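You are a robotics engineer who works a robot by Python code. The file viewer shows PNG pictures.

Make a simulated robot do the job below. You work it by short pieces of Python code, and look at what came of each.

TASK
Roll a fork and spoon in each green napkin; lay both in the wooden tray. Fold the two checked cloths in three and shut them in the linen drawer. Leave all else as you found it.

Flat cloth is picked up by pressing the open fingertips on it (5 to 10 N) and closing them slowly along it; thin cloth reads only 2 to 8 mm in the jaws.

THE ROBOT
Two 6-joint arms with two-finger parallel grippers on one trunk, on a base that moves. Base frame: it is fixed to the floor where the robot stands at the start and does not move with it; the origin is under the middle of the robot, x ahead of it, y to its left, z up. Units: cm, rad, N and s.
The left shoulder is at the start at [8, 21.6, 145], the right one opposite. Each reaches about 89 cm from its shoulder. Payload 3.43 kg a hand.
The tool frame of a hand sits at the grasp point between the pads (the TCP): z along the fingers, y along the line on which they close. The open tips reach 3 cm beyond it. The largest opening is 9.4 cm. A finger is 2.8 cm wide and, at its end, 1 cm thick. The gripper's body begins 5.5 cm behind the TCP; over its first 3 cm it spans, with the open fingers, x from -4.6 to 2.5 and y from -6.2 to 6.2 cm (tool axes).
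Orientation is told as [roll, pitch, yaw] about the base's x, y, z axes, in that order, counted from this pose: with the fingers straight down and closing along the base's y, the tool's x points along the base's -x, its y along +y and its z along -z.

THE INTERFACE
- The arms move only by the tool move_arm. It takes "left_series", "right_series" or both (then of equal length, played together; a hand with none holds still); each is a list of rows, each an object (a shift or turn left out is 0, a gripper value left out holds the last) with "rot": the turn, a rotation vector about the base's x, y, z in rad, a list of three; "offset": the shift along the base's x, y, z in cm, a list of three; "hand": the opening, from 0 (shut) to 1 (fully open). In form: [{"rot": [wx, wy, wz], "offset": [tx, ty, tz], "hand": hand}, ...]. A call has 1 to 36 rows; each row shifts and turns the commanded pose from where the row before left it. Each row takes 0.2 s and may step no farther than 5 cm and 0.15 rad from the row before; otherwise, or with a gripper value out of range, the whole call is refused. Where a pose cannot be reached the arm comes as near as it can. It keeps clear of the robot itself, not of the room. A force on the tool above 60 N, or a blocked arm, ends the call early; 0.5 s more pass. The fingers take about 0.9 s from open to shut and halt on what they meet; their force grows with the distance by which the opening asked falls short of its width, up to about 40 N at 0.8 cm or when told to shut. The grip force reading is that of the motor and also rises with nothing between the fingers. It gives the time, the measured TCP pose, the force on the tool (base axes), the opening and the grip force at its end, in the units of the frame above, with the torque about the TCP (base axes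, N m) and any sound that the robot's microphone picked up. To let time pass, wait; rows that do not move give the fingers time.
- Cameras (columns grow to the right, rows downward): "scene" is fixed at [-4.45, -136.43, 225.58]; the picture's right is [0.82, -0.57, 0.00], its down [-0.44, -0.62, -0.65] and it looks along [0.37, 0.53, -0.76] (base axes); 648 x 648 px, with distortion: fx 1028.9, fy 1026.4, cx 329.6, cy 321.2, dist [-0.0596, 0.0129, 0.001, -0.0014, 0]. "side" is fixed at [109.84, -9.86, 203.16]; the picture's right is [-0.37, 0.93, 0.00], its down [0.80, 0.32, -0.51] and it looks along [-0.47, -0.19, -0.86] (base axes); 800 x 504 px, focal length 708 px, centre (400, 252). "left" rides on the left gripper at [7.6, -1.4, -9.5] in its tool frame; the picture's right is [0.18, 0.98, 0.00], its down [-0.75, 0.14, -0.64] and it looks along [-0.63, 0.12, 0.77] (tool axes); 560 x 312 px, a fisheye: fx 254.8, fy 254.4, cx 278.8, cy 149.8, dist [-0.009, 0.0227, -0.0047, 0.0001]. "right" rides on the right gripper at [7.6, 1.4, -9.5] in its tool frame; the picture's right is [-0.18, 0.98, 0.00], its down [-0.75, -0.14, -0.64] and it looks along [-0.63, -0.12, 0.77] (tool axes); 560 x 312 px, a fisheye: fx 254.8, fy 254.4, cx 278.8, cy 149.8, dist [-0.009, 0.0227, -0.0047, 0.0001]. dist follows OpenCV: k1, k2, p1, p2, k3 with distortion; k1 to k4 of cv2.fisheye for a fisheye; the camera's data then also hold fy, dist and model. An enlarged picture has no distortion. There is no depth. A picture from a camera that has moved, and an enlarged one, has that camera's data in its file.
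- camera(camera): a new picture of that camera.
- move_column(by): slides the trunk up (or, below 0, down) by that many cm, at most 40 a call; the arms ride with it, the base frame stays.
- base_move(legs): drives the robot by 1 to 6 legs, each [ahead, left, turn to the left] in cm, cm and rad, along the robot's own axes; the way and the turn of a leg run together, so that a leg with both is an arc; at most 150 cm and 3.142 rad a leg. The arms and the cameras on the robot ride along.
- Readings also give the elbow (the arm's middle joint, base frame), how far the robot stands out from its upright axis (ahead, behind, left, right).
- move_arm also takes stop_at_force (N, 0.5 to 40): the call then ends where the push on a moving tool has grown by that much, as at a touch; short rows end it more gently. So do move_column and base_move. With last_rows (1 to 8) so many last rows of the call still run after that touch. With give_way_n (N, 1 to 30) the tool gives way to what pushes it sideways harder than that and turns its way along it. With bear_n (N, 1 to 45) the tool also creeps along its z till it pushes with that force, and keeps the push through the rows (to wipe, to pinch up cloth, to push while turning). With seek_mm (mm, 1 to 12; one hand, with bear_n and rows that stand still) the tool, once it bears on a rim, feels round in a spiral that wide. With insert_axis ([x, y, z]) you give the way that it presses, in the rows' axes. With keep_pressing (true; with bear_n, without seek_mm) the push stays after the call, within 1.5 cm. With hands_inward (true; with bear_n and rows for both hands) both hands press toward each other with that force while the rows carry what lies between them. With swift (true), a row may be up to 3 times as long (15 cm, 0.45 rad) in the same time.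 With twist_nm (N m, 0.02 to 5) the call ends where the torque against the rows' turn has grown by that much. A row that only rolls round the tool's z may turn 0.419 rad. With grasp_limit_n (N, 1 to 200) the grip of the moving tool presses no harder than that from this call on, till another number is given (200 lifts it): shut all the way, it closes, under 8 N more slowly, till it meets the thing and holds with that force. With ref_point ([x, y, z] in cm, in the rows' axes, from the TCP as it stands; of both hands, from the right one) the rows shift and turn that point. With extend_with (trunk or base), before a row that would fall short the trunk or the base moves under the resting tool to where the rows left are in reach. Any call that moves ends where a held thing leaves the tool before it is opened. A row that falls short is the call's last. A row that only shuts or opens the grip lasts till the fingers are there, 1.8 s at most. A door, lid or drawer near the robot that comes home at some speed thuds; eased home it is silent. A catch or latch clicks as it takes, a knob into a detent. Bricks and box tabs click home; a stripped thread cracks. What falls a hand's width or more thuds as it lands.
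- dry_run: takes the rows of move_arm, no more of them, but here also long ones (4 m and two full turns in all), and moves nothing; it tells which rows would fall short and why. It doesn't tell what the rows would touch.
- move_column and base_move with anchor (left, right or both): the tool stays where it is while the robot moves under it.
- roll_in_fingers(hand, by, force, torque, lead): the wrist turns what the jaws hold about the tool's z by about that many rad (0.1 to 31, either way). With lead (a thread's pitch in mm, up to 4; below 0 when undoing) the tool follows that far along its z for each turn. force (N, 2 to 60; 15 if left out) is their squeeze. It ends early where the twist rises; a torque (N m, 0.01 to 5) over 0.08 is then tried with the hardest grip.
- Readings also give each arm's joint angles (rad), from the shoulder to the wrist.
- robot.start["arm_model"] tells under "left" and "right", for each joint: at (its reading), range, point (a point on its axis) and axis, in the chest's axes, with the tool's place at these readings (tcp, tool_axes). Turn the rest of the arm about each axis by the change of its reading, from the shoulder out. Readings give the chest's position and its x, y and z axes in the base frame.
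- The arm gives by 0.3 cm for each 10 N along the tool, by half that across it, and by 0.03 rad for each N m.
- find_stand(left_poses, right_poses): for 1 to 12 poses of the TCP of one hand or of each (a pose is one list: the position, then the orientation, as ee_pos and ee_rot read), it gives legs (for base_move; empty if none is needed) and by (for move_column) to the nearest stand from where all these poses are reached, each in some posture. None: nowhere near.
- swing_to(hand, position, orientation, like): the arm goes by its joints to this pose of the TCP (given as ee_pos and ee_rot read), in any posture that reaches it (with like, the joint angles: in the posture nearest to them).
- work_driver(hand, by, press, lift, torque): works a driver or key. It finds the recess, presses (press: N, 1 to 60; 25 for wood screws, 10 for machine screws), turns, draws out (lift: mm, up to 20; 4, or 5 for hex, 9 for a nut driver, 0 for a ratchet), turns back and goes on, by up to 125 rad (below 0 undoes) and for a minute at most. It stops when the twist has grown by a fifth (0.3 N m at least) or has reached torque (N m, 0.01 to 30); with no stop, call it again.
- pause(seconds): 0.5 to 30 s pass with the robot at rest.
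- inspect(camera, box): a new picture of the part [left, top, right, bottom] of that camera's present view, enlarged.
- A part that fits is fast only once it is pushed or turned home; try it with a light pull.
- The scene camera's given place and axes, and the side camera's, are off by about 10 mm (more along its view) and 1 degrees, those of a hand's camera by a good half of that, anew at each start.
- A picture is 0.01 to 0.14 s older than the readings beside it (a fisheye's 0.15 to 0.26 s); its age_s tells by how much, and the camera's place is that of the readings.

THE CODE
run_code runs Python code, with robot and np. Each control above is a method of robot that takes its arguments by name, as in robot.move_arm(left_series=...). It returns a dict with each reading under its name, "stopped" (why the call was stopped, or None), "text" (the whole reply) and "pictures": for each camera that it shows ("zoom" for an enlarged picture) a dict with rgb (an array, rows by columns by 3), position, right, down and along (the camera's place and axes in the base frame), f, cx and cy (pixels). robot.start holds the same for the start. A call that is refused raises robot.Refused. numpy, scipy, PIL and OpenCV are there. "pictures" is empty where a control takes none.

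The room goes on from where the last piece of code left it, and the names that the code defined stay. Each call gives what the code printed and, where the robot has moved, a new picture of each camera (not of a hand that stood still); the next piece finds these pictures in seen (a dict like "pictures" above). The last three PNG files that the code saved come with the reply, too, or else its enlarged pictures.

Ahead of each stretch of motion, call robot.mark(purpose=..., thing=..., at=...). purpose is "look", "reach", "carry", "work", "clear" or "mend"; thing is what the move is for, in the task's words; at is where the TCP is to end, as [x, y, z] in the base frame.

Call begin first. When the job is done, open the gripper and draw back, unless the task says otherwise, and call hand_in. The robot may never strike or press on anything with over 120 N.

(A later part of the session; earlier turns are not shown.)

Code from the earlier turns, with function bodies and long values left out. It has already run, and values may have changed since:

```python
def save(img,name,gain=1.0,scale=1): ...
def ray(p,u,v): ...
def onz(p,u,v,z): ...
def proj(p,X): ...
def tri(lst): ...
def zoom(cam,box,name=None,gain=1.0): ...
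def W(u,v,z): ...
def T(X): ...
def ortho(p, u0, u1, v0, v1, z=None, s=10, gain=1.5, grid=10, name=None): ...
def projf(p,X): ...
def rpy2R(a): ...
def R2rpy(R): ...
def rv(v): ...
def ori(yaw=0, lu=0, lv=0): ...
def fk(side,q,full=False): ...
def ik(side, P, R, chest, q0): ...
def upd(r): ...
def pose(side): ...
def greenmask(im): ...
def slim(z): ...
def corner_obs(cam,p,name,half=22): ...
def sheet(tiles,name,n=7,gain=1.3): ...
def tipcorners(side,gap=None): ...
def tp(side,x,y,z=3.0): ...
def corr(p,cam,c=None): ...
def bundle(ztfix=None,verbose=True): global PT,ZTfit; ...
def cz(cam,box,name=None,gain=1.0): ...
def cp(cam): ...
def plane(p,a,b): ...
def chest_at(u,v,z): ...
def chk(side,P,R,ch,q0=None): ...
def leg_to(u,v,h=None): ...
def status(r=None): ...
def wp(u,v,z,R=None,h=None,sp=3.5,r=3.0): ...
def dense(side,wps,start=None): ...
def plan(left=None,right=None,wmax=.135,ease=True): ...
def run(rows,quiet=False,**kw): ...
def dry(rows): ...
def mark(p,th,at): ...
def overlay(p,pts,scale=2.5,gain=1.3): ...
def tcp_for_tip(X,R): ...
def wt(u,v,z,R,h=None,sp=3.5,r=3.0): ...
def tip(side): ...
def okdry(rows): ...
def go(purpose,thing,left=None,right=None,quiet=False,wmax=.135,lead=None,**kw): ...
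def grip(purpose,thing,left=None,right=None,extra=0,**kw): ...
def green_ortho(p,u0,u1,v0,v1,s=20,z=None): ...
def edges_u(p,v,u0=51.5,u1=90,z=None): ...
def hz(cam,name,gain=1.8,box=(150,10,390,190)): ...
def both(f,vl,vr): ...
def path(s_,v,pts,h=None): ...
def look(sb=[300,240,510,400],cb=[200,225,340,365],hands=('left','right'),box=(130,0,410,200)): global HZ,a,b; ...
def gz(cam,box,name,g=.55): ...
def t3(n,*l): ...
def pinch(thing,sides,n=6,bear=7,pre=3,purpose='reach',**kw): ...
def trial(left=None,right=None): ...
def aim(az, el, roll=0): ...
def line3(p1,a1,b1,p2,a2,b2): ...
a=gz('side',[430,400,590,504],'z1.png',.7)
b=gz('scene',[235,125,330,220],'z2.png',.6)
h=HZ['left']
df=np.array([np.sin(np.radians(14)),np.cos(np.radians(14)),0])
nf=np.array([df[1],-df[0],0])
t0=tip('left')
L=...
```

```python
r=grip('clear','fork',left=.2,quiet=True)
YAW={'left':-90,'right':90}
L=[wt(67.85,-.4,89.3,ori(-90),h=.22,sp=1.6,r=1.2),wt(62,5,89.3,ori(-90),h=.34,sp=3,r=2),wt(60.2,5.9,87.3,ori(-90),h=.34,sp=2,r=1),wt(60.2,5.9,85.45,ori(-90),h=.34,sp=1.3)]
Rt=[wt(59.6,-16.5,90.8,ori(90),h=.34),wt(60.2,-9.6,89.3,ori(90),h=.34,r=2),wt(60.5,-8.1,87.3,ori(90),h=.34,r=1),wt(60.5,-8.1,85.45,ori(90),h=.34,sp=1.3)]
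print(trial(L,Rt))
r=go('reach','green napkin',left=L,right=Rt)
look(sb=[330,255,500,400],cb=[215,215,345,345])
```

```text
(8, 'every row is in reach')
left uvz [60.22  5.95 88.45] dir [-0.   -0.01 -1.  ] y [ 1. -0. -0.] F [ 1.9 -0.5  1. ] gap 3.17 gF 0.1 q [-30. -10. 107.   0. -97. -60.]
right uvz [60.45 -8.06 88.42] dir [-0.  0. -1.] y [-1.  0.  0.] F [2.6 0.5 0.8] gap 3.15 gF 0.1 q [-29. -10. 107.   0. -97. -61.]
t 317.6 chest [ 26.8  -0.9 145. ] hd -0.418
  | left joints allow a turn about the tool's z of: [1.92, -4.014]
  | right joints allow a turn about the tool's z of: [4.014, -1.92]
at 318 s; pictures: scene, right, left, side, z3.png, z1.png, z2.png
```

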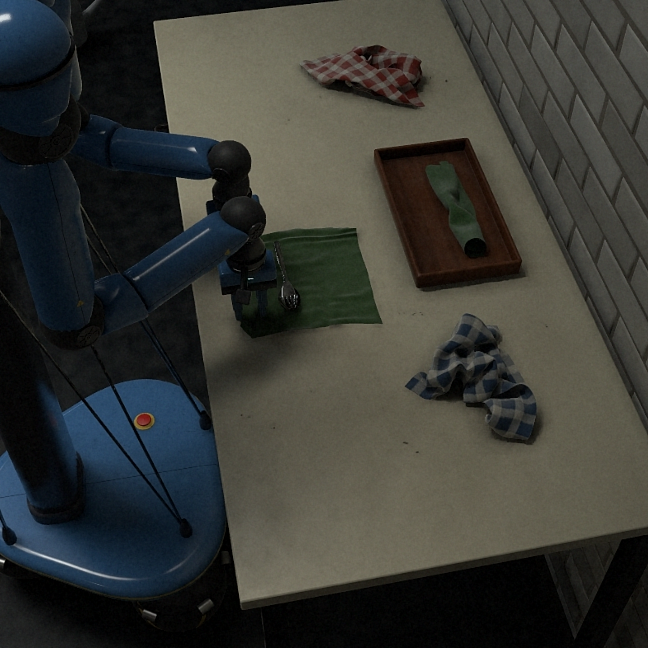

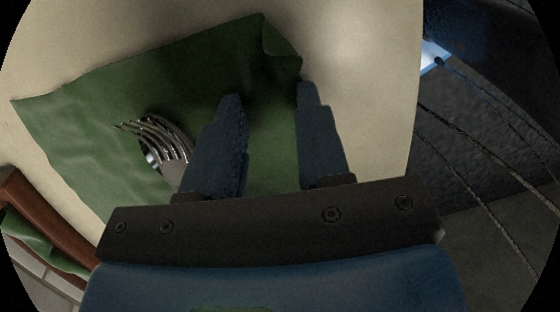

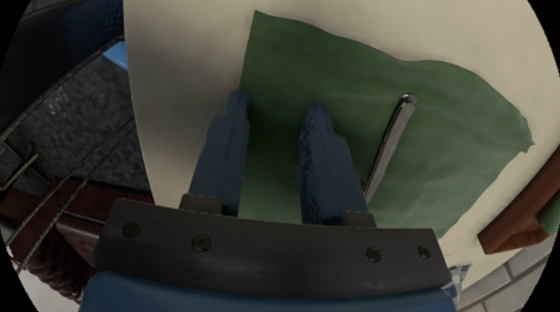

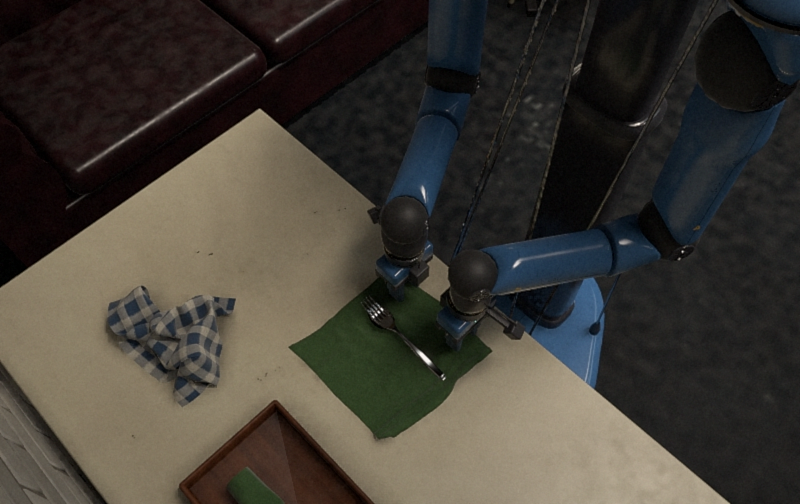

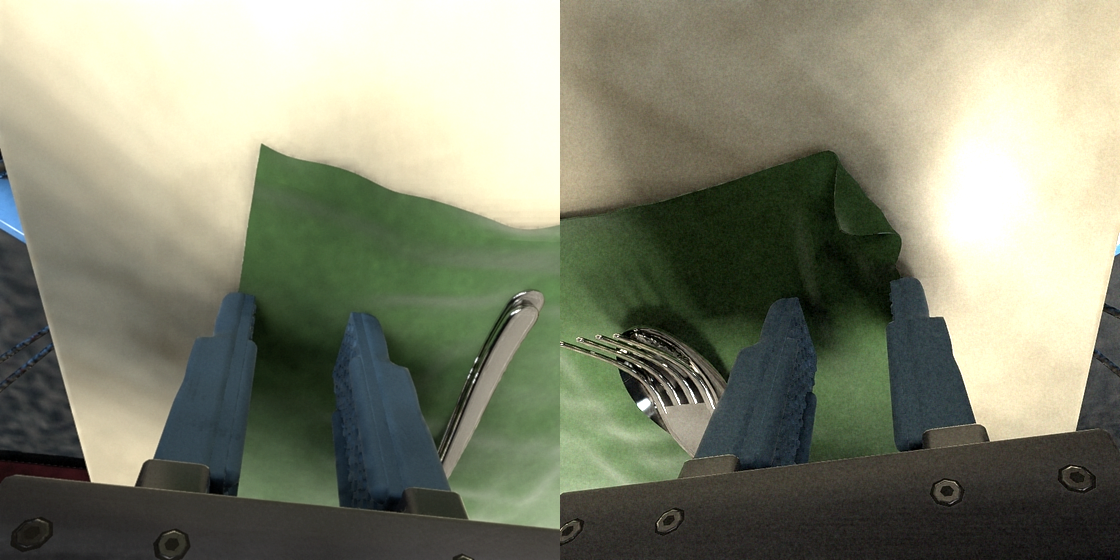

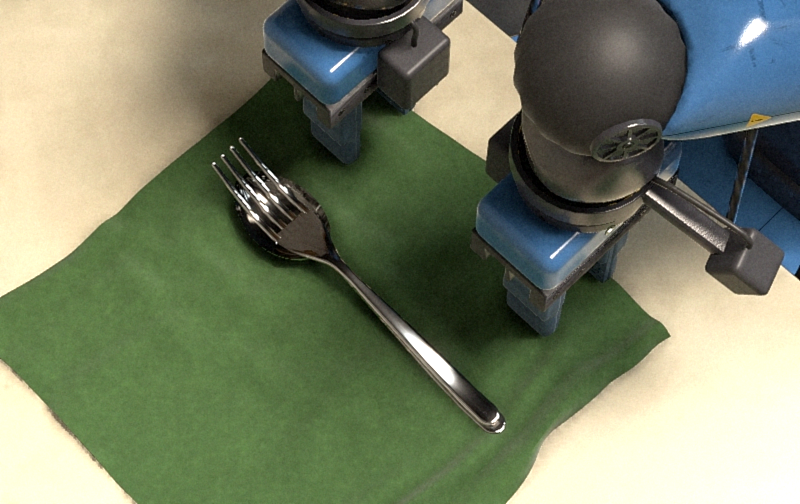

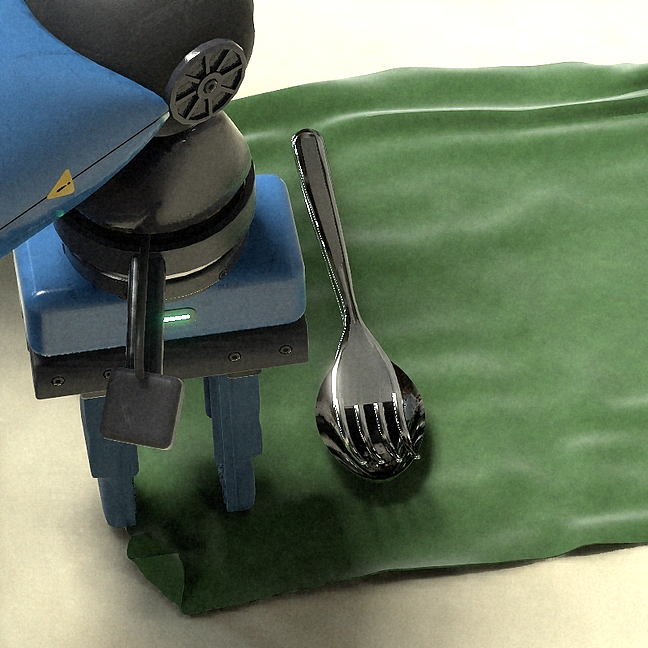

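```python
r=pinch('green napkin',['left','right'],n=4,bear=7,grasp_limit_n=10)
look(sb=[330,255,500,400],cb=[215,215,345,345])
```

```text
left uvz [60.14  5.89 88.15] dir [ 0.   -0.01 -1.  ] y [ 1. -0.  0.] F [ 0.3 -1.   7. ] gap 0.21 gF 11.7 q [-30. -10. 107.   0. -96. -60.]
right uvz [60.48 -8.04 88.13] dir [-0. -0. -1.] y [-1.  0.  0.] F [0.5 0.6 5.6] gap 0.21 gF 19.1 q [-29. -10. 106.   0. -97. -61.]
t 322.0 chest [ 26.7  -0.9 145. ] hd -0.418
  | left_mean force: [0.96, -0.92, 6.17]
  | right_mean force: [1.49, -0.48, 6.14]
  | left joints allow a turn about the tool's z of: [1.92, -4.014]
  | right joints allow a turn about the tool's z of: [4.014, -1.92]
at 322 s; pictures: scene, right, left, side, z3.png, z1.png, z2.png
```

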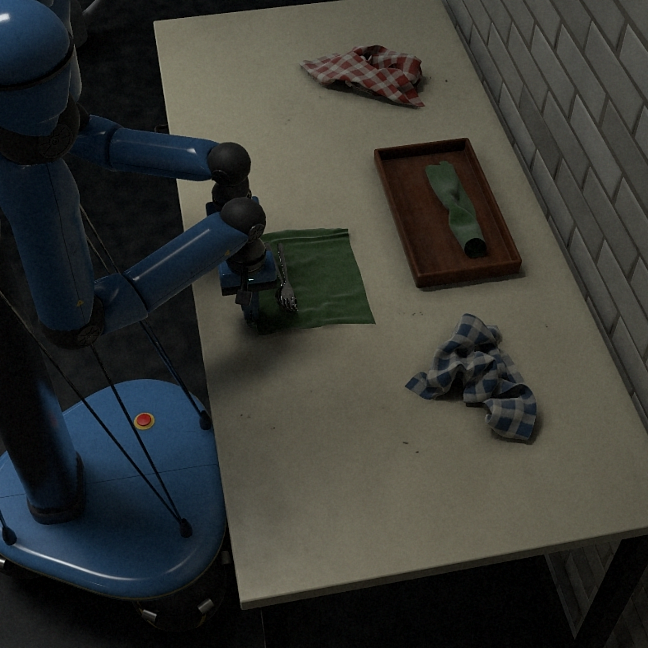

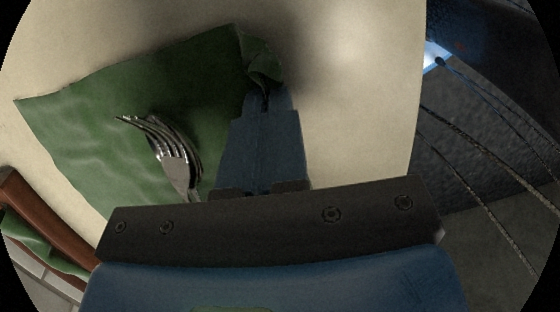

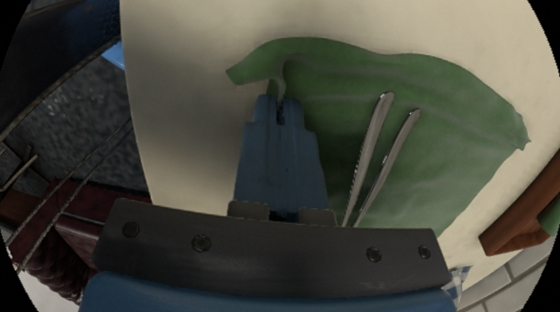

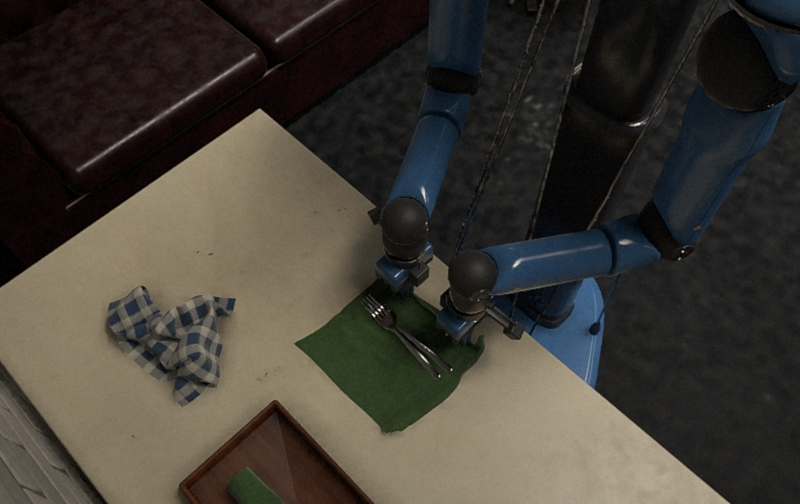

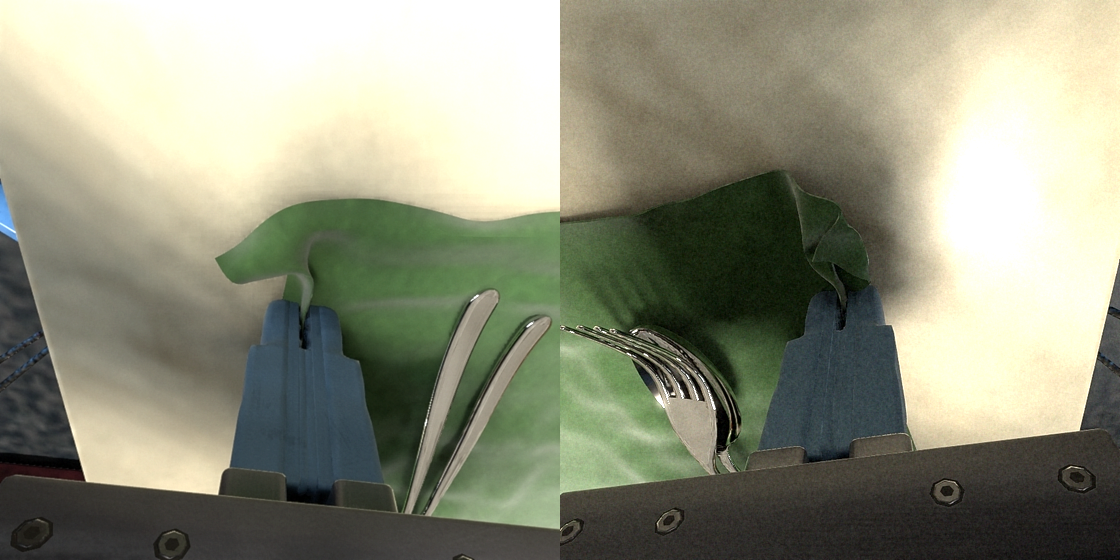

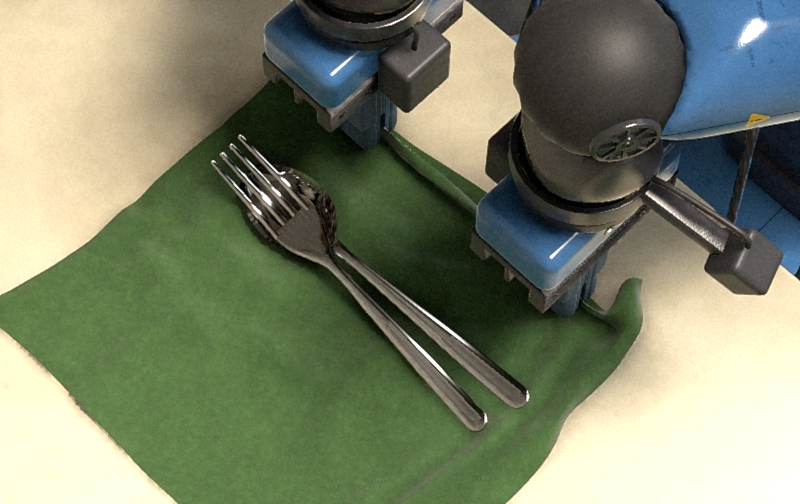

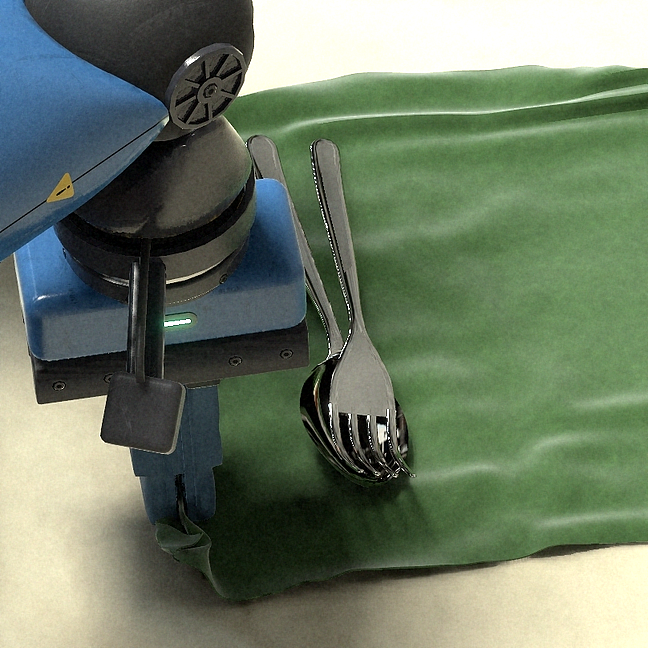

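```python
t3('tine near',(a,241,137),(b,365,478))
t3('tine far',(a,211,161),(b,414,474))
t3('spoon end',(a,526,403),(b,258,136))
t3('fork end',(a,483,427),(b,325,140))
t3('spoon neck',(a,338,246),(b,335,352))
t3('fork neck',(a,333,264),(b,358,330))
print('bowl near',T(onz(b,300,405,86.5)).round(1),'bowl far',T(onz(b,409,425,86.5)).round(1))
for v in(-11,-8,-4,0,4,7): print(v,np.round(edges_u(cp('side'),v),1))
```

```text
tine near [ 66.8 -11.   87.9] [0.11, 0.11]
tine far [ 68.7 -11.1  87.8] [0.03, 0.03]
spoon end [66.1  8.9 85.3] [0.0, 0.0]
fork end [68.5  8.3 85.3] [0.03, 0.03]
spoon neck [67.  -3.5 86.4] [0.01, 0.01]
fork neck [68.  -2.8 86.7] [0.0, 0.0]
bowl near [65.3 -5.9 86.5] bowl far [69.1 -7.6 86.5]
-11 [62.  81.6]
-8 [61.6 81.6]
-4 [59.6 81.7]
0 [60.5 81.7]
4 [61.4 81.4]
7 [61.  81.4]
at 322 s; pictures: none, as the robot has not moved
```

```python
L=path('left',5.9,[(61.6,88.3,-3,1.5),(65,90,-8,1.6),(68.6,89.4,-12,1.6),(70.6,87.9,-14,1.4),(71.5,86.3,-14,1.0)])
Rt=path('right',-8.1,[(61.9,88.7,-3,1.5),(64.9,90.3,-8,1.6),(68.4,89.9,-12,1.6),(70.9,88.7,-14,1.4),(72.2,86.5,-14,1.0)])
print(trial(L,Rt))
r=go('work','green napkin',left=L,right=Rt)
look(sb=[330,255,500,400],cb=[235,215,365,345])
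```

```text
(13, 'every row is in reach')
left uvz [72.27  5.93 88.96] dir [-0.25 -0.   -0.97] y [ 0.97 -0.   -0.25] F [ 1.6  0.1 -0.6] gap 0.21 gF 11.4 q [ -19.   15.   78.    5. -106.  -70.]
right uvz [72.99 -8.08 89.14] dir [-0.25 -0.   -0.97] y [-0.97  0.    0.25] F [0.8 1.3 1.5] gap 0.21 gF 19.1 q [ -19.   16.   76.    5. -106.  -71.]
t 325.1 chest [ 26.8  -0.9 145. ] hd -0.418
  | left joints allow a turn about the tool's z of: [1.745, -4.189]
  | right joints allow a turn about the tool's z of: [4.189, -1.745]
at 325 s; pictures: scene, right, left, side, z3.png, z1.png, z2.png
```

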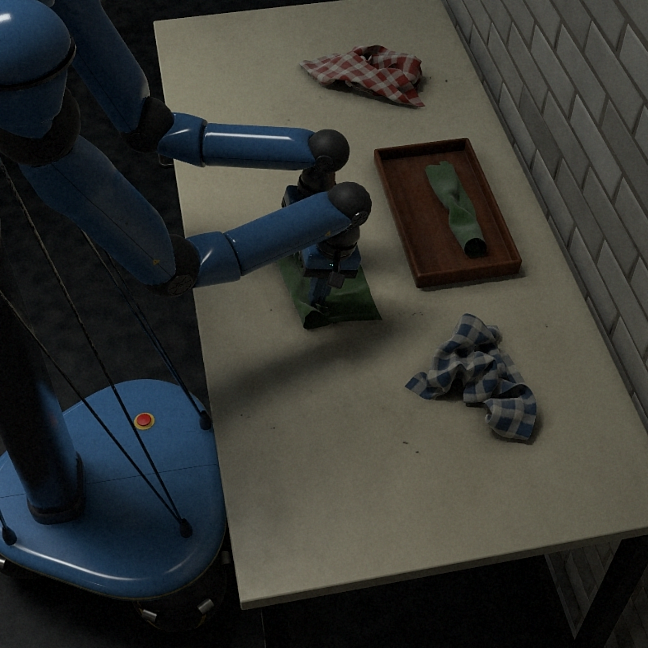

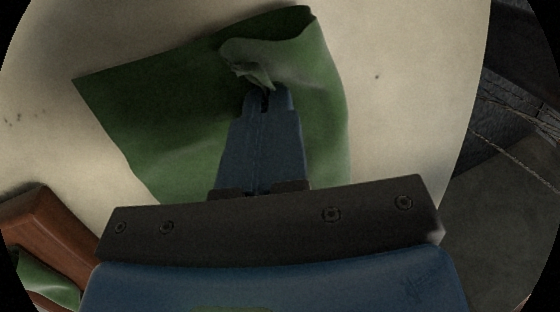

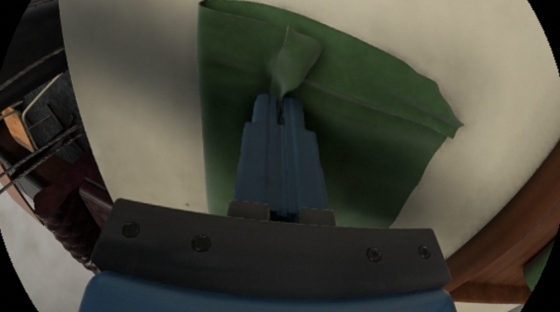

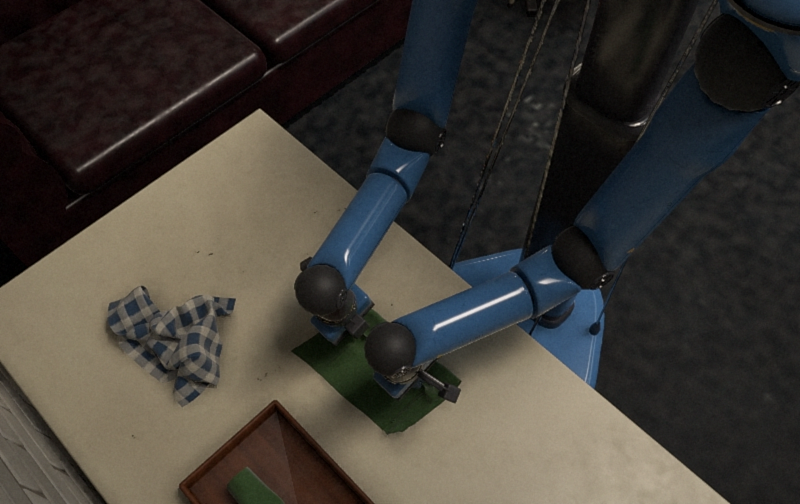

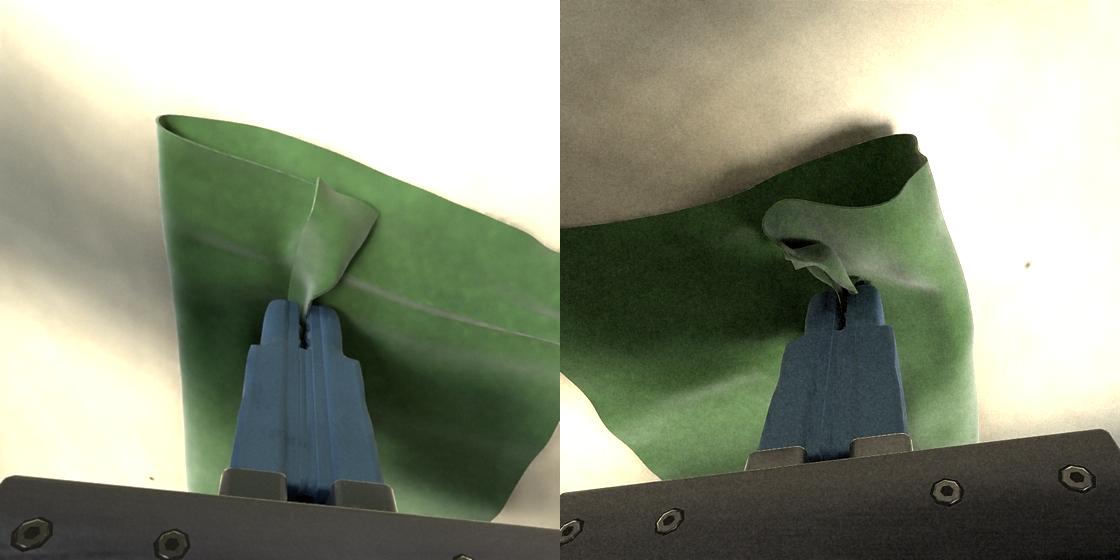

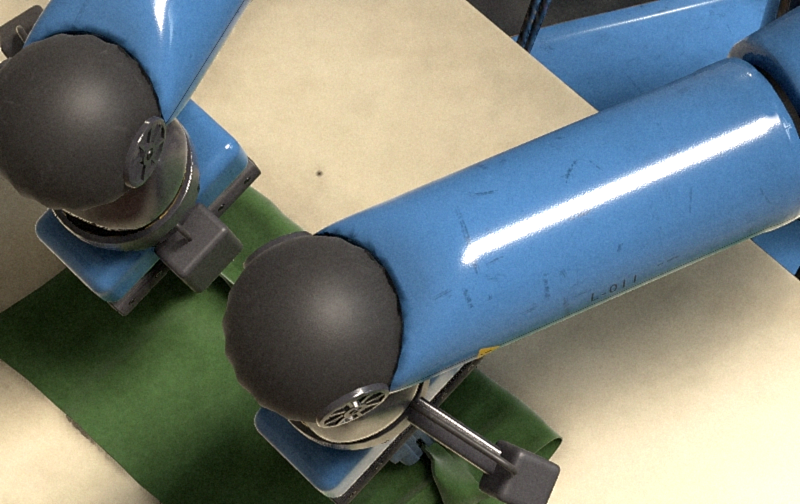

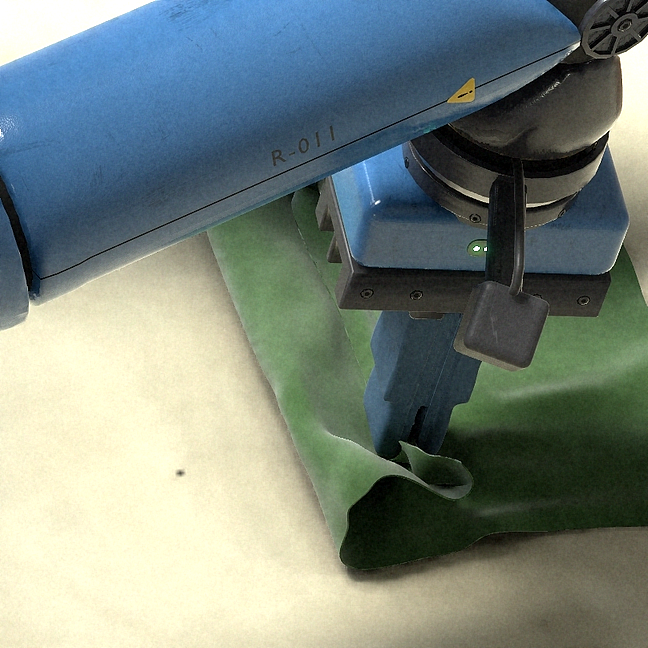

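```python
hl,hr=HZ['left'],HZ['right']
for x,y in[(158,120),(172,280),(188,480)]: print('fold L',T(onz(hl,x,y,85.5)).round(1))
for x,y in[(360,145),(408,290),(416,430)]: print('fold R',T(onz(hr,x,y,86.0)).round(1))
pl=cp('left');pr=cp('right');ps=cp('side')
print('far L',[T(onz(pl,x,y,85.2)).round(1) for x,y in[(456,135),(420,185),(392,222)]])
print('far R',[T(onz(pr,x,y,85.2)).round(1) for x,y in[(73,80),(120,150),(158,200)]])
for v in(-11,-8,-4,0,4,7): print(v,np.round(edges_u(ps,v),1))
```

```text
fold L [66.1 11.3 85.5]
fold L [66.4  6.3 85.5]
fold L [67.1 -5.6 85.5]
fold R [ 69.  -13.1  86. ]
fold R [67.5 -7.9 86. ]
fold R [67.2  0.  86. ]
far L [array([82.2,  8. , 85.2]), array([82. ,  3.6, 85.2]), array([82.1, -0.8, 85.2])]
far R [array([ 83. , -13.7,  85.2]), array([82.5, -8.2, 85.2]), array([82.3, -2.9, 85.2])]
-11 [77.4 82.8]
-8 [67.6 82.6]
-4 [74.6 82.4]
0 [76.4 82.2]
4 [76.7 81.8]
7 [66.4 81.6]
at 325 s; pictures: none, as the robot has not moved
```

```python
r=grip('work','green napkin',left=.17,right=.17,quiet=True)
L=path('left',5.9,[(72.2,85.75,-11,1.0),(75.6,85.7,-3,1.3),(77,88.2,0,1.8,.25),(79.7,87.8,0,1.8,.34),(79.7,85.45,0,1.3,.34)])
Rt=path('right',-8.1,[(72.9,85.85,-11,1.0),(76.3,85.75,-3,1.3),(77.7,88.2,0,1.8,.25),(80.35,87.8,0,1.8,.34),(80.35,85.45,0,1.3,.34)])
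for w in L+Rt: w['r']=.7
print(trial(L,Rt))
r=go('work','green napkin',left=L,right=Rt)
look(sb=[290,270,480,440],cb=[255,205,395,345])
```

```text
(9, 'every row is in reach')
left uvz [79.66  5.93 88.44] dir [-0.  0. -1.] y [ 1. -0. -0.] F [ 0.5 -0.2  1.1] gap 3.22 gF 0.1 q [-18.  19.  72.  -0. -92. -72.]
right uvz [80.4  -8.05 88.47] dir [ 0.  0. -1.] y [-1.  0.  0.] F [2.6 0.  2.3] gap 3.2 gF 0.1 q [-18.  20.  70.   0. -91. -72.]
t 328.2 chest [ 26.8  -0.9 145. ] hd -0.418
  | left joints allow a turn about the tool's z of: [1.745, -4.189]
  | right joints allow a turn about the tool's z of: [4.189, -1.745]
at 328 s; pictures: scene, right, left, side, z3.png, z1.png, z2.png
```

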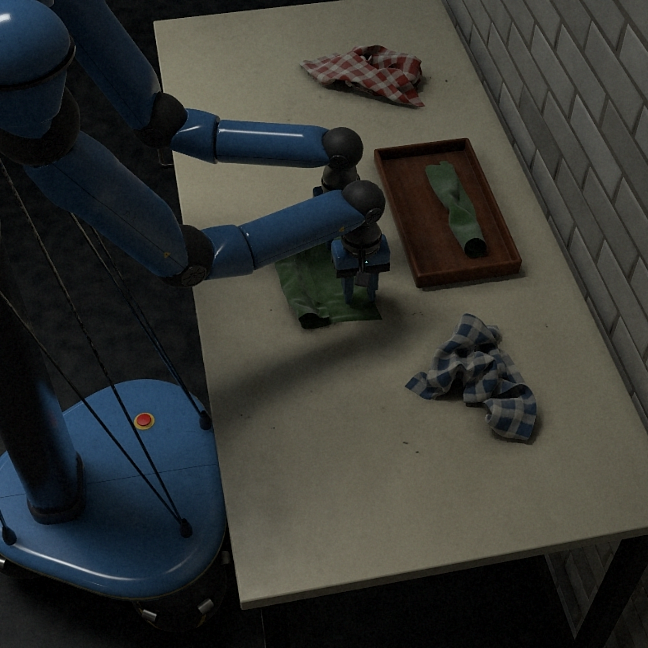

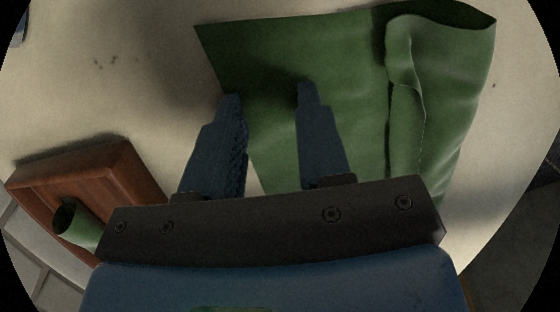

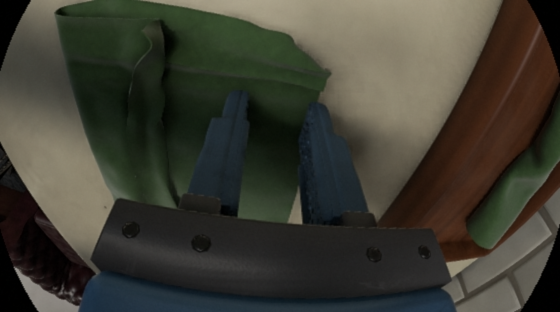

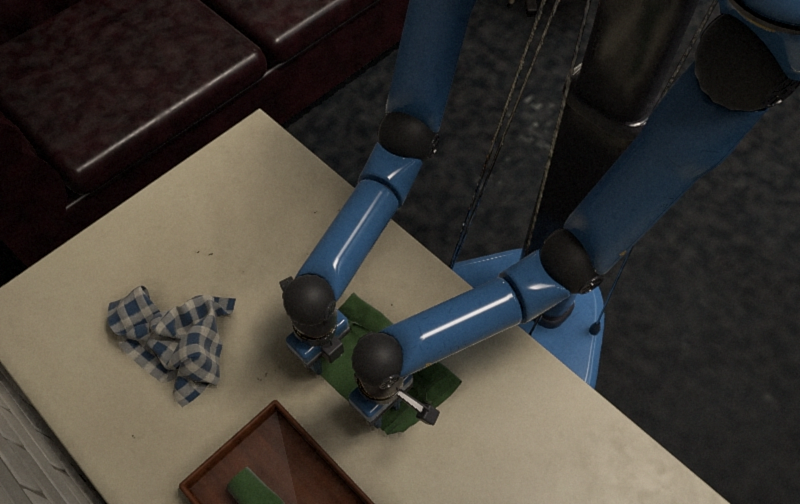

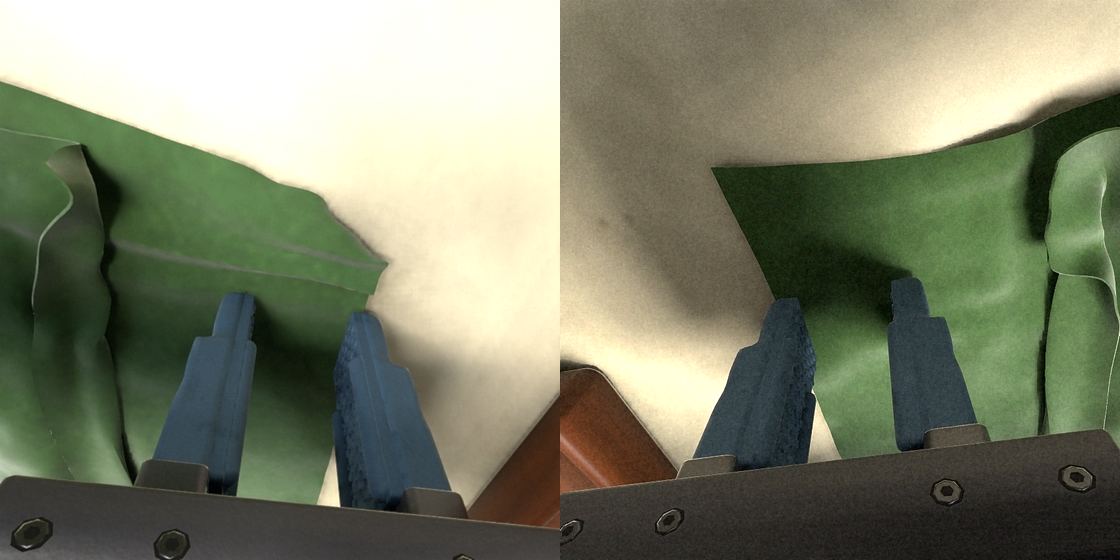

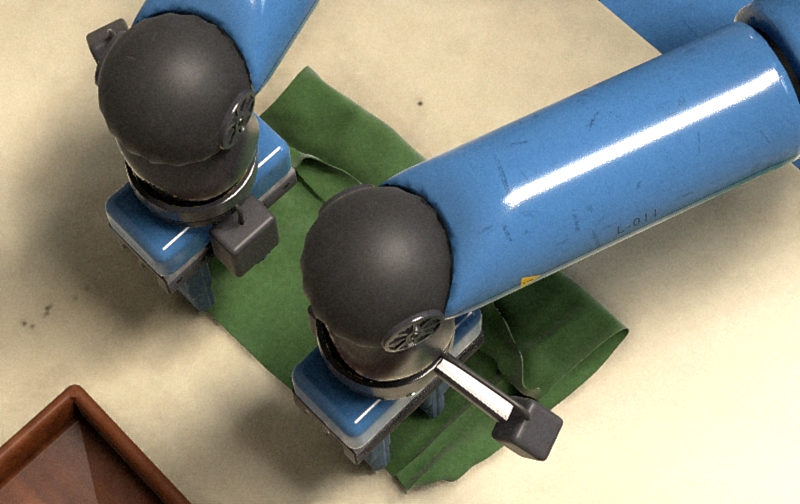

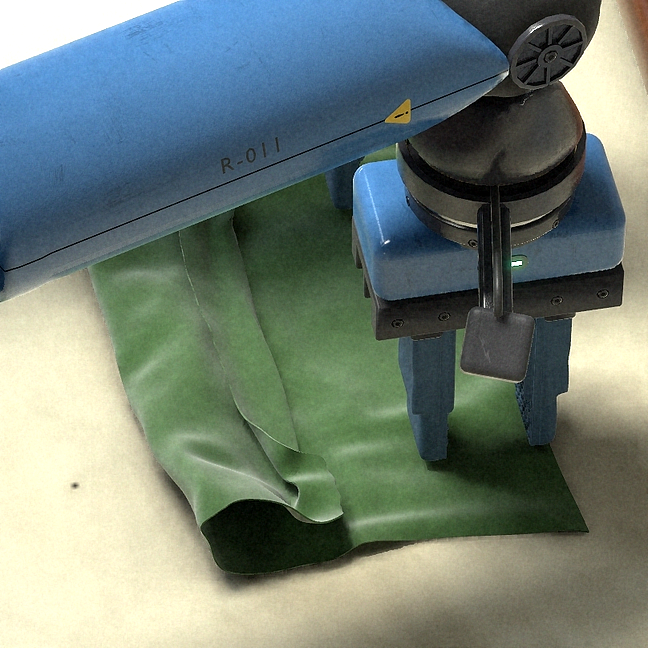

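```python
r=pinch('green napkin',['left','right'],n=4,bear=7,grasp_limit_n=10)
look(sb=[290,270,480,440],cb=[255,205,395,345])
pl=cp('left');pr=cp('right')
```

```text
left uvz [79.67  5.9  88.13] dir [ 0.  0. -1.] y [1. 0. 0.] F [ 1.4 -2.1  6.6] gap 0.64 gF 25.2 q [-18.  19.  72.  -0. -90. -72.]
right uvz [80.43 -8.02 88.14] dir [ 0.01  0.   -1.  ] y [-1.    0.   -0.01] F [1.9 1.3 7. ] gap 0.23 gF 10.3 q [-18.  20.  70.   0. -89. -72.]
t 332.1 chest [ 26.7  -0.9 145. ] hd -0.418
  | left_mean force: [0.82, -0.67, 5.66]
  | right_mean force: [1.39, -0.42, 5.76]
  | left joints allow a turn about the tool's z of: [1.745, -4.189]
  | right joints allow a turn about the tool's z of: [4.189, -1.745]
at 332 s; pictures: scene, right, left, side, z3.png, z1.png, z2.png
```

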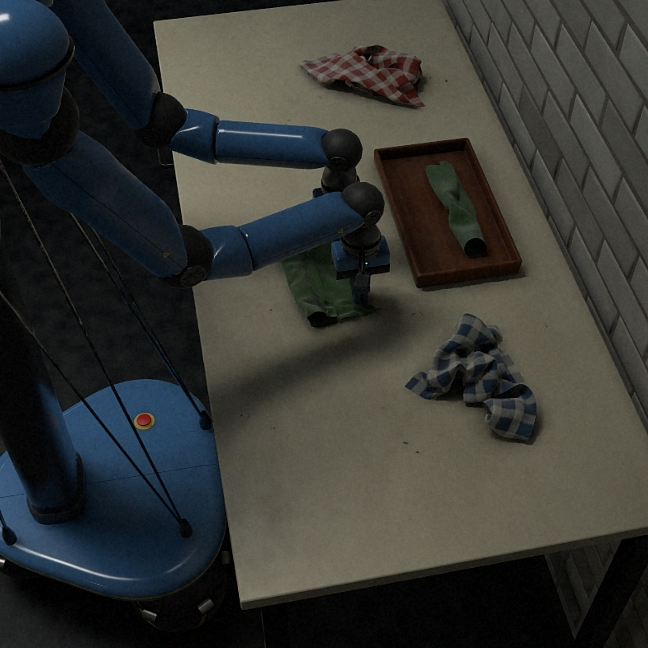

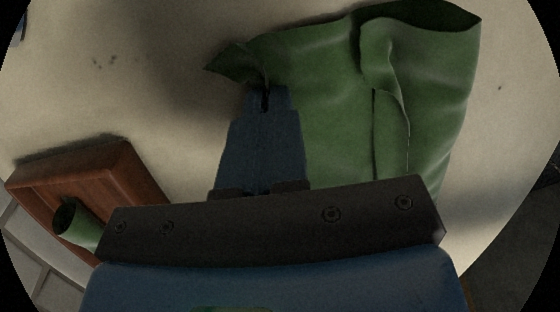

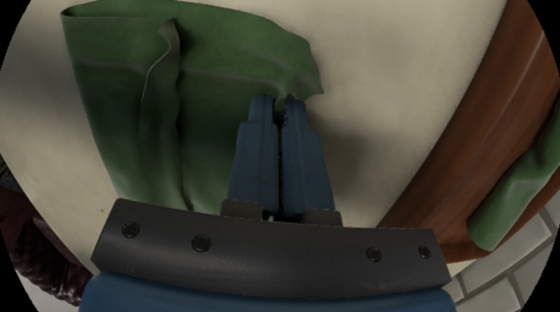

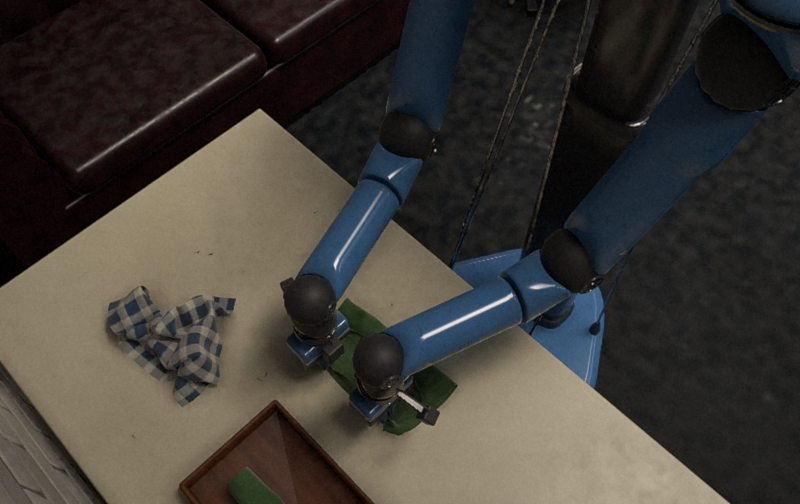

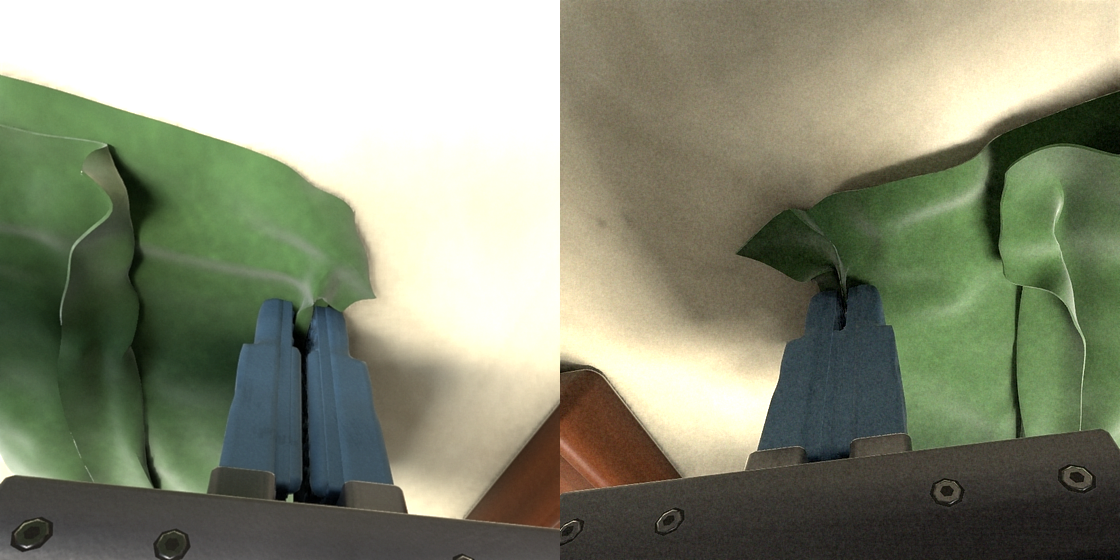

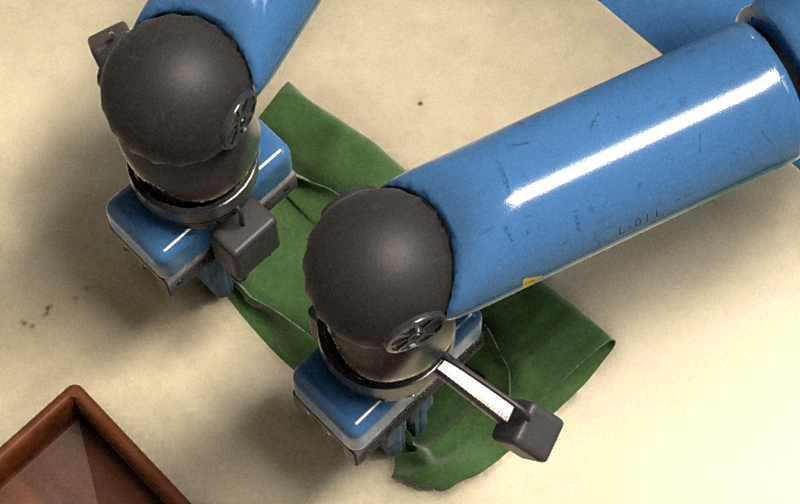

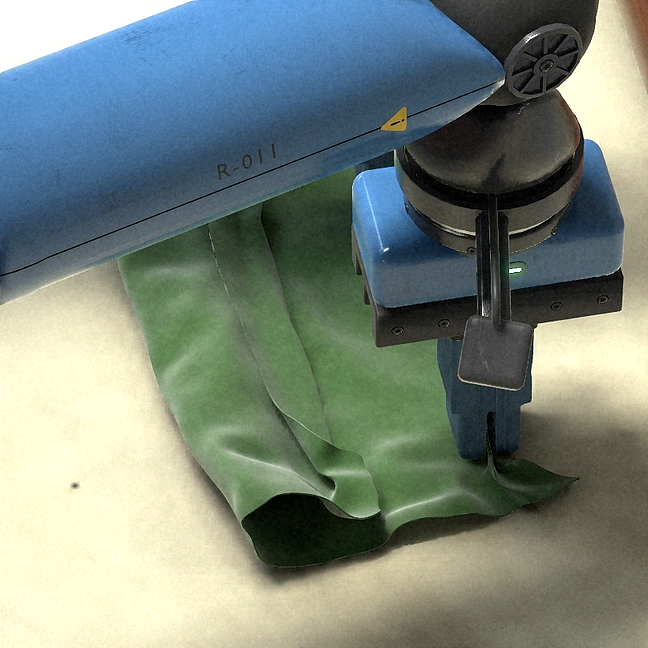

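```python
L=path('left',5.9,[(78.0,89.6,4,1.7),(73.4,93.2,12,1.8),(68.2,92.4,20,1.8),(65.3,89.2,26,1.6),(64.8,86.5,26,1.1)])
Rt=path('right',-8.1,[(78.7,89.7,4,1.7),(74.2,93.3,12,1.8),(69.1,92.5,20,1.8),(66.2,89.3,26,1.6),(65.8,86.6,26,1.1)])
print(trial(L,Rt))
r=go('work','green napkin',left=L,right=Rt)
look(sb=[310,270,480,420],cb=[235,215,365,345])
```

```text
(16, 'every row is in reach')
left uvz [63.44  5.92 88.85] dir [ 0.43  0.   -0.9 ] y [ 0.9  -0.    0.43] F [-0.6 -0.1  1.1] gap 0.23 gF 8.0 q [-37. -17. 111. -16. -73. -51.]
right uvz [64.42 -8.15 89.02] dir [ 0.43 -0.   -0.9 ] y [-0.9  -0.   -0.43] F [3.4 0.9 2.7] gap 0.23 gF 10.3 q [-35. -16. 110. -15. -73. -54.]
t 335.8 chest [ 26.8  -0.9 145. ] hd -0.418
  | left joints allow a turn about the tool's z of: [2.094, -3.84]
  | right joints allow a turn about the tool's z of: [3.84, -1.92]
at 336 s; pictures: scene, right, left, side, z3.png, z1.png, z2.png
```

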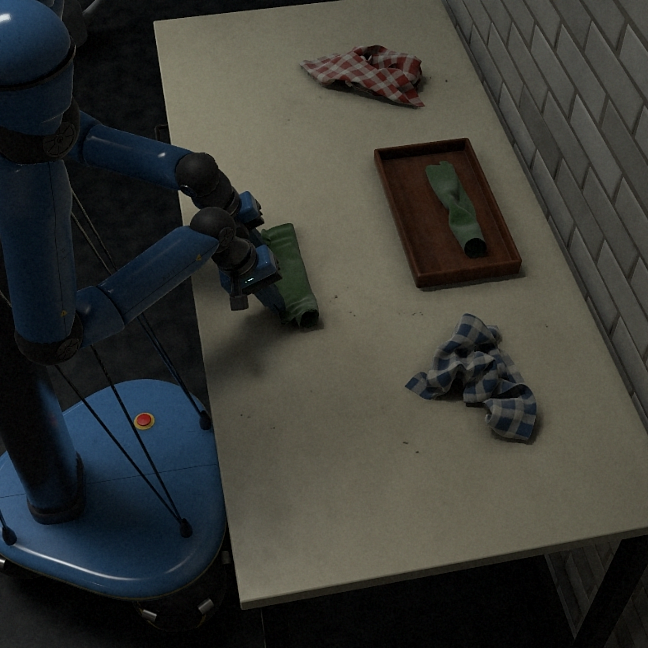

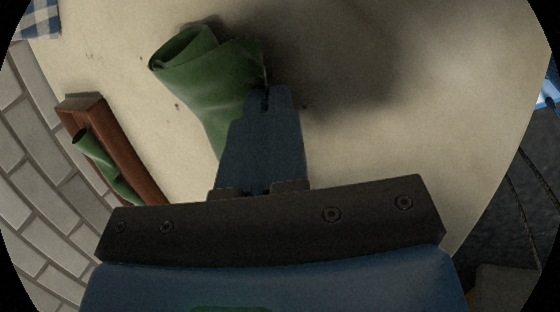

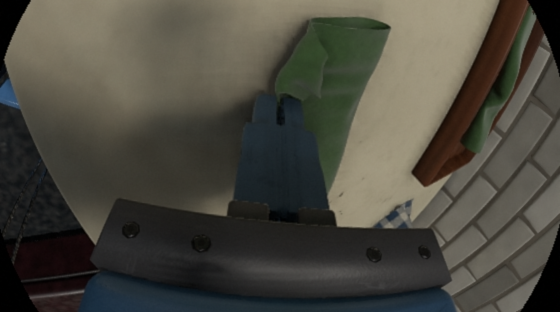

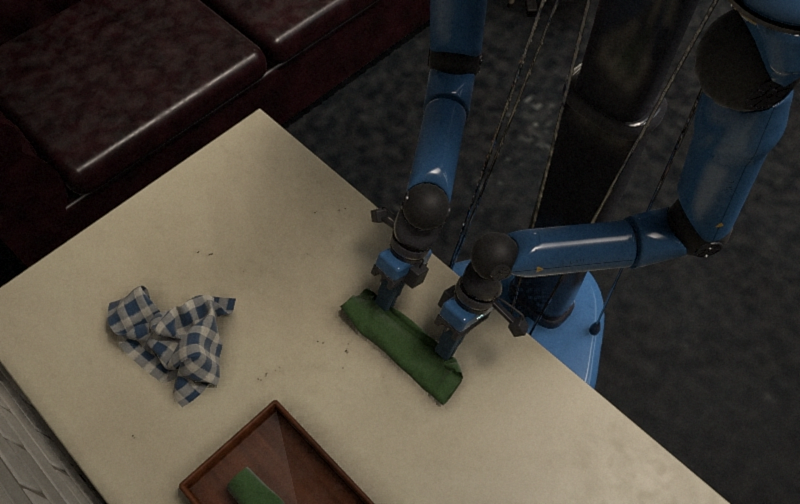

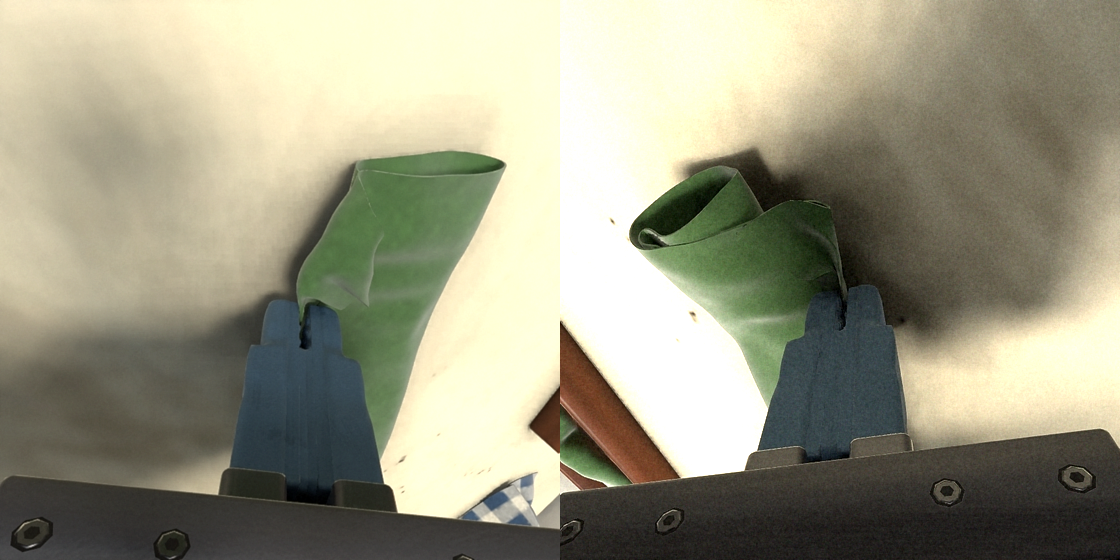

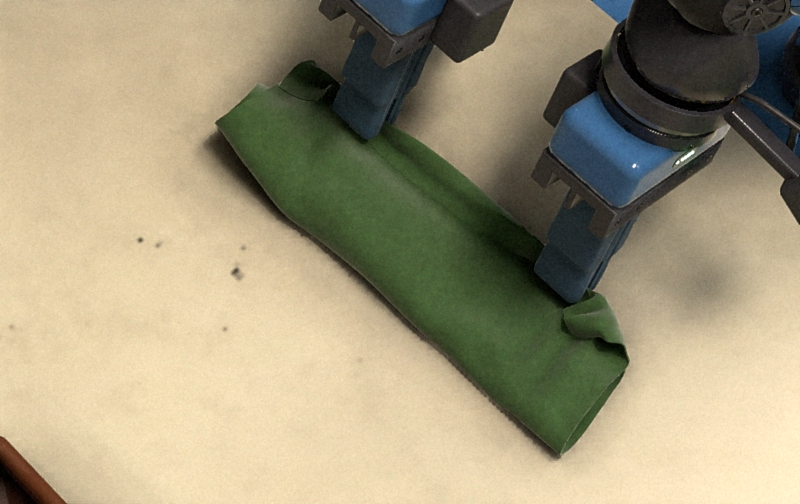

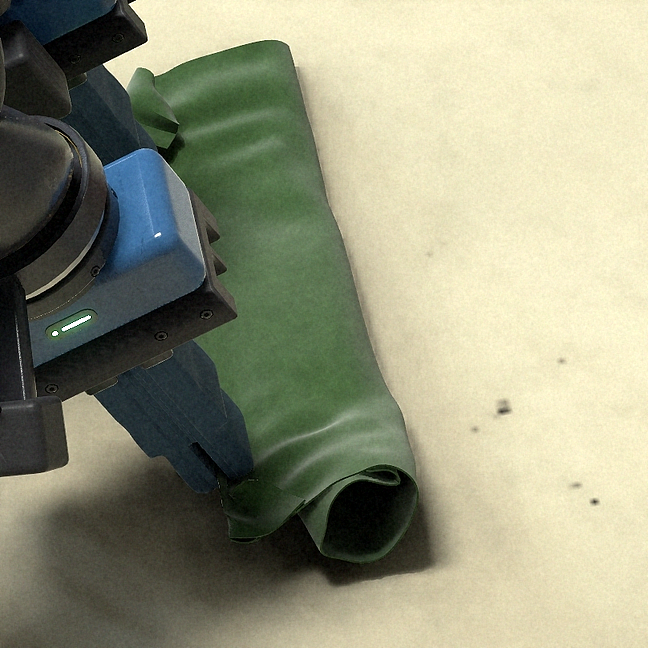

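```python
hl,hr=HZ['left'],HZ['right']
t3('head end far',(a,217,123),(hr,70,236),(b,417,490))
t3('head end near',(a,260,85),(hr,178,172))
t3('handle end far',(a,562,455),(hl,506,165))
t3('handle end near',(a,628,366),(hl,358,163))
im=ortho(a,58,78,-18,16,z=86.0,s=24,gain=1.0,grid=2,name='o.png')
e=gz('right',[130,0,300,110],'z2.png',.6)
e2=gz('scene',[280,295,330,340],'z1.png',.5)
```

```text
head end far [ 72.1 -12.6  88.4] [0.03, 0.25, 0.25]
head end near [ 68.4 -13.5  86.5] [0.06, 0.06]
handle end far [71.7 12.1 85.9] [0.2, 0.2]
handle end near [65.8 11.4 85.7] [0.02, 0.02]
at 336 s; pictures: o.png, z2.png, z1.png
```

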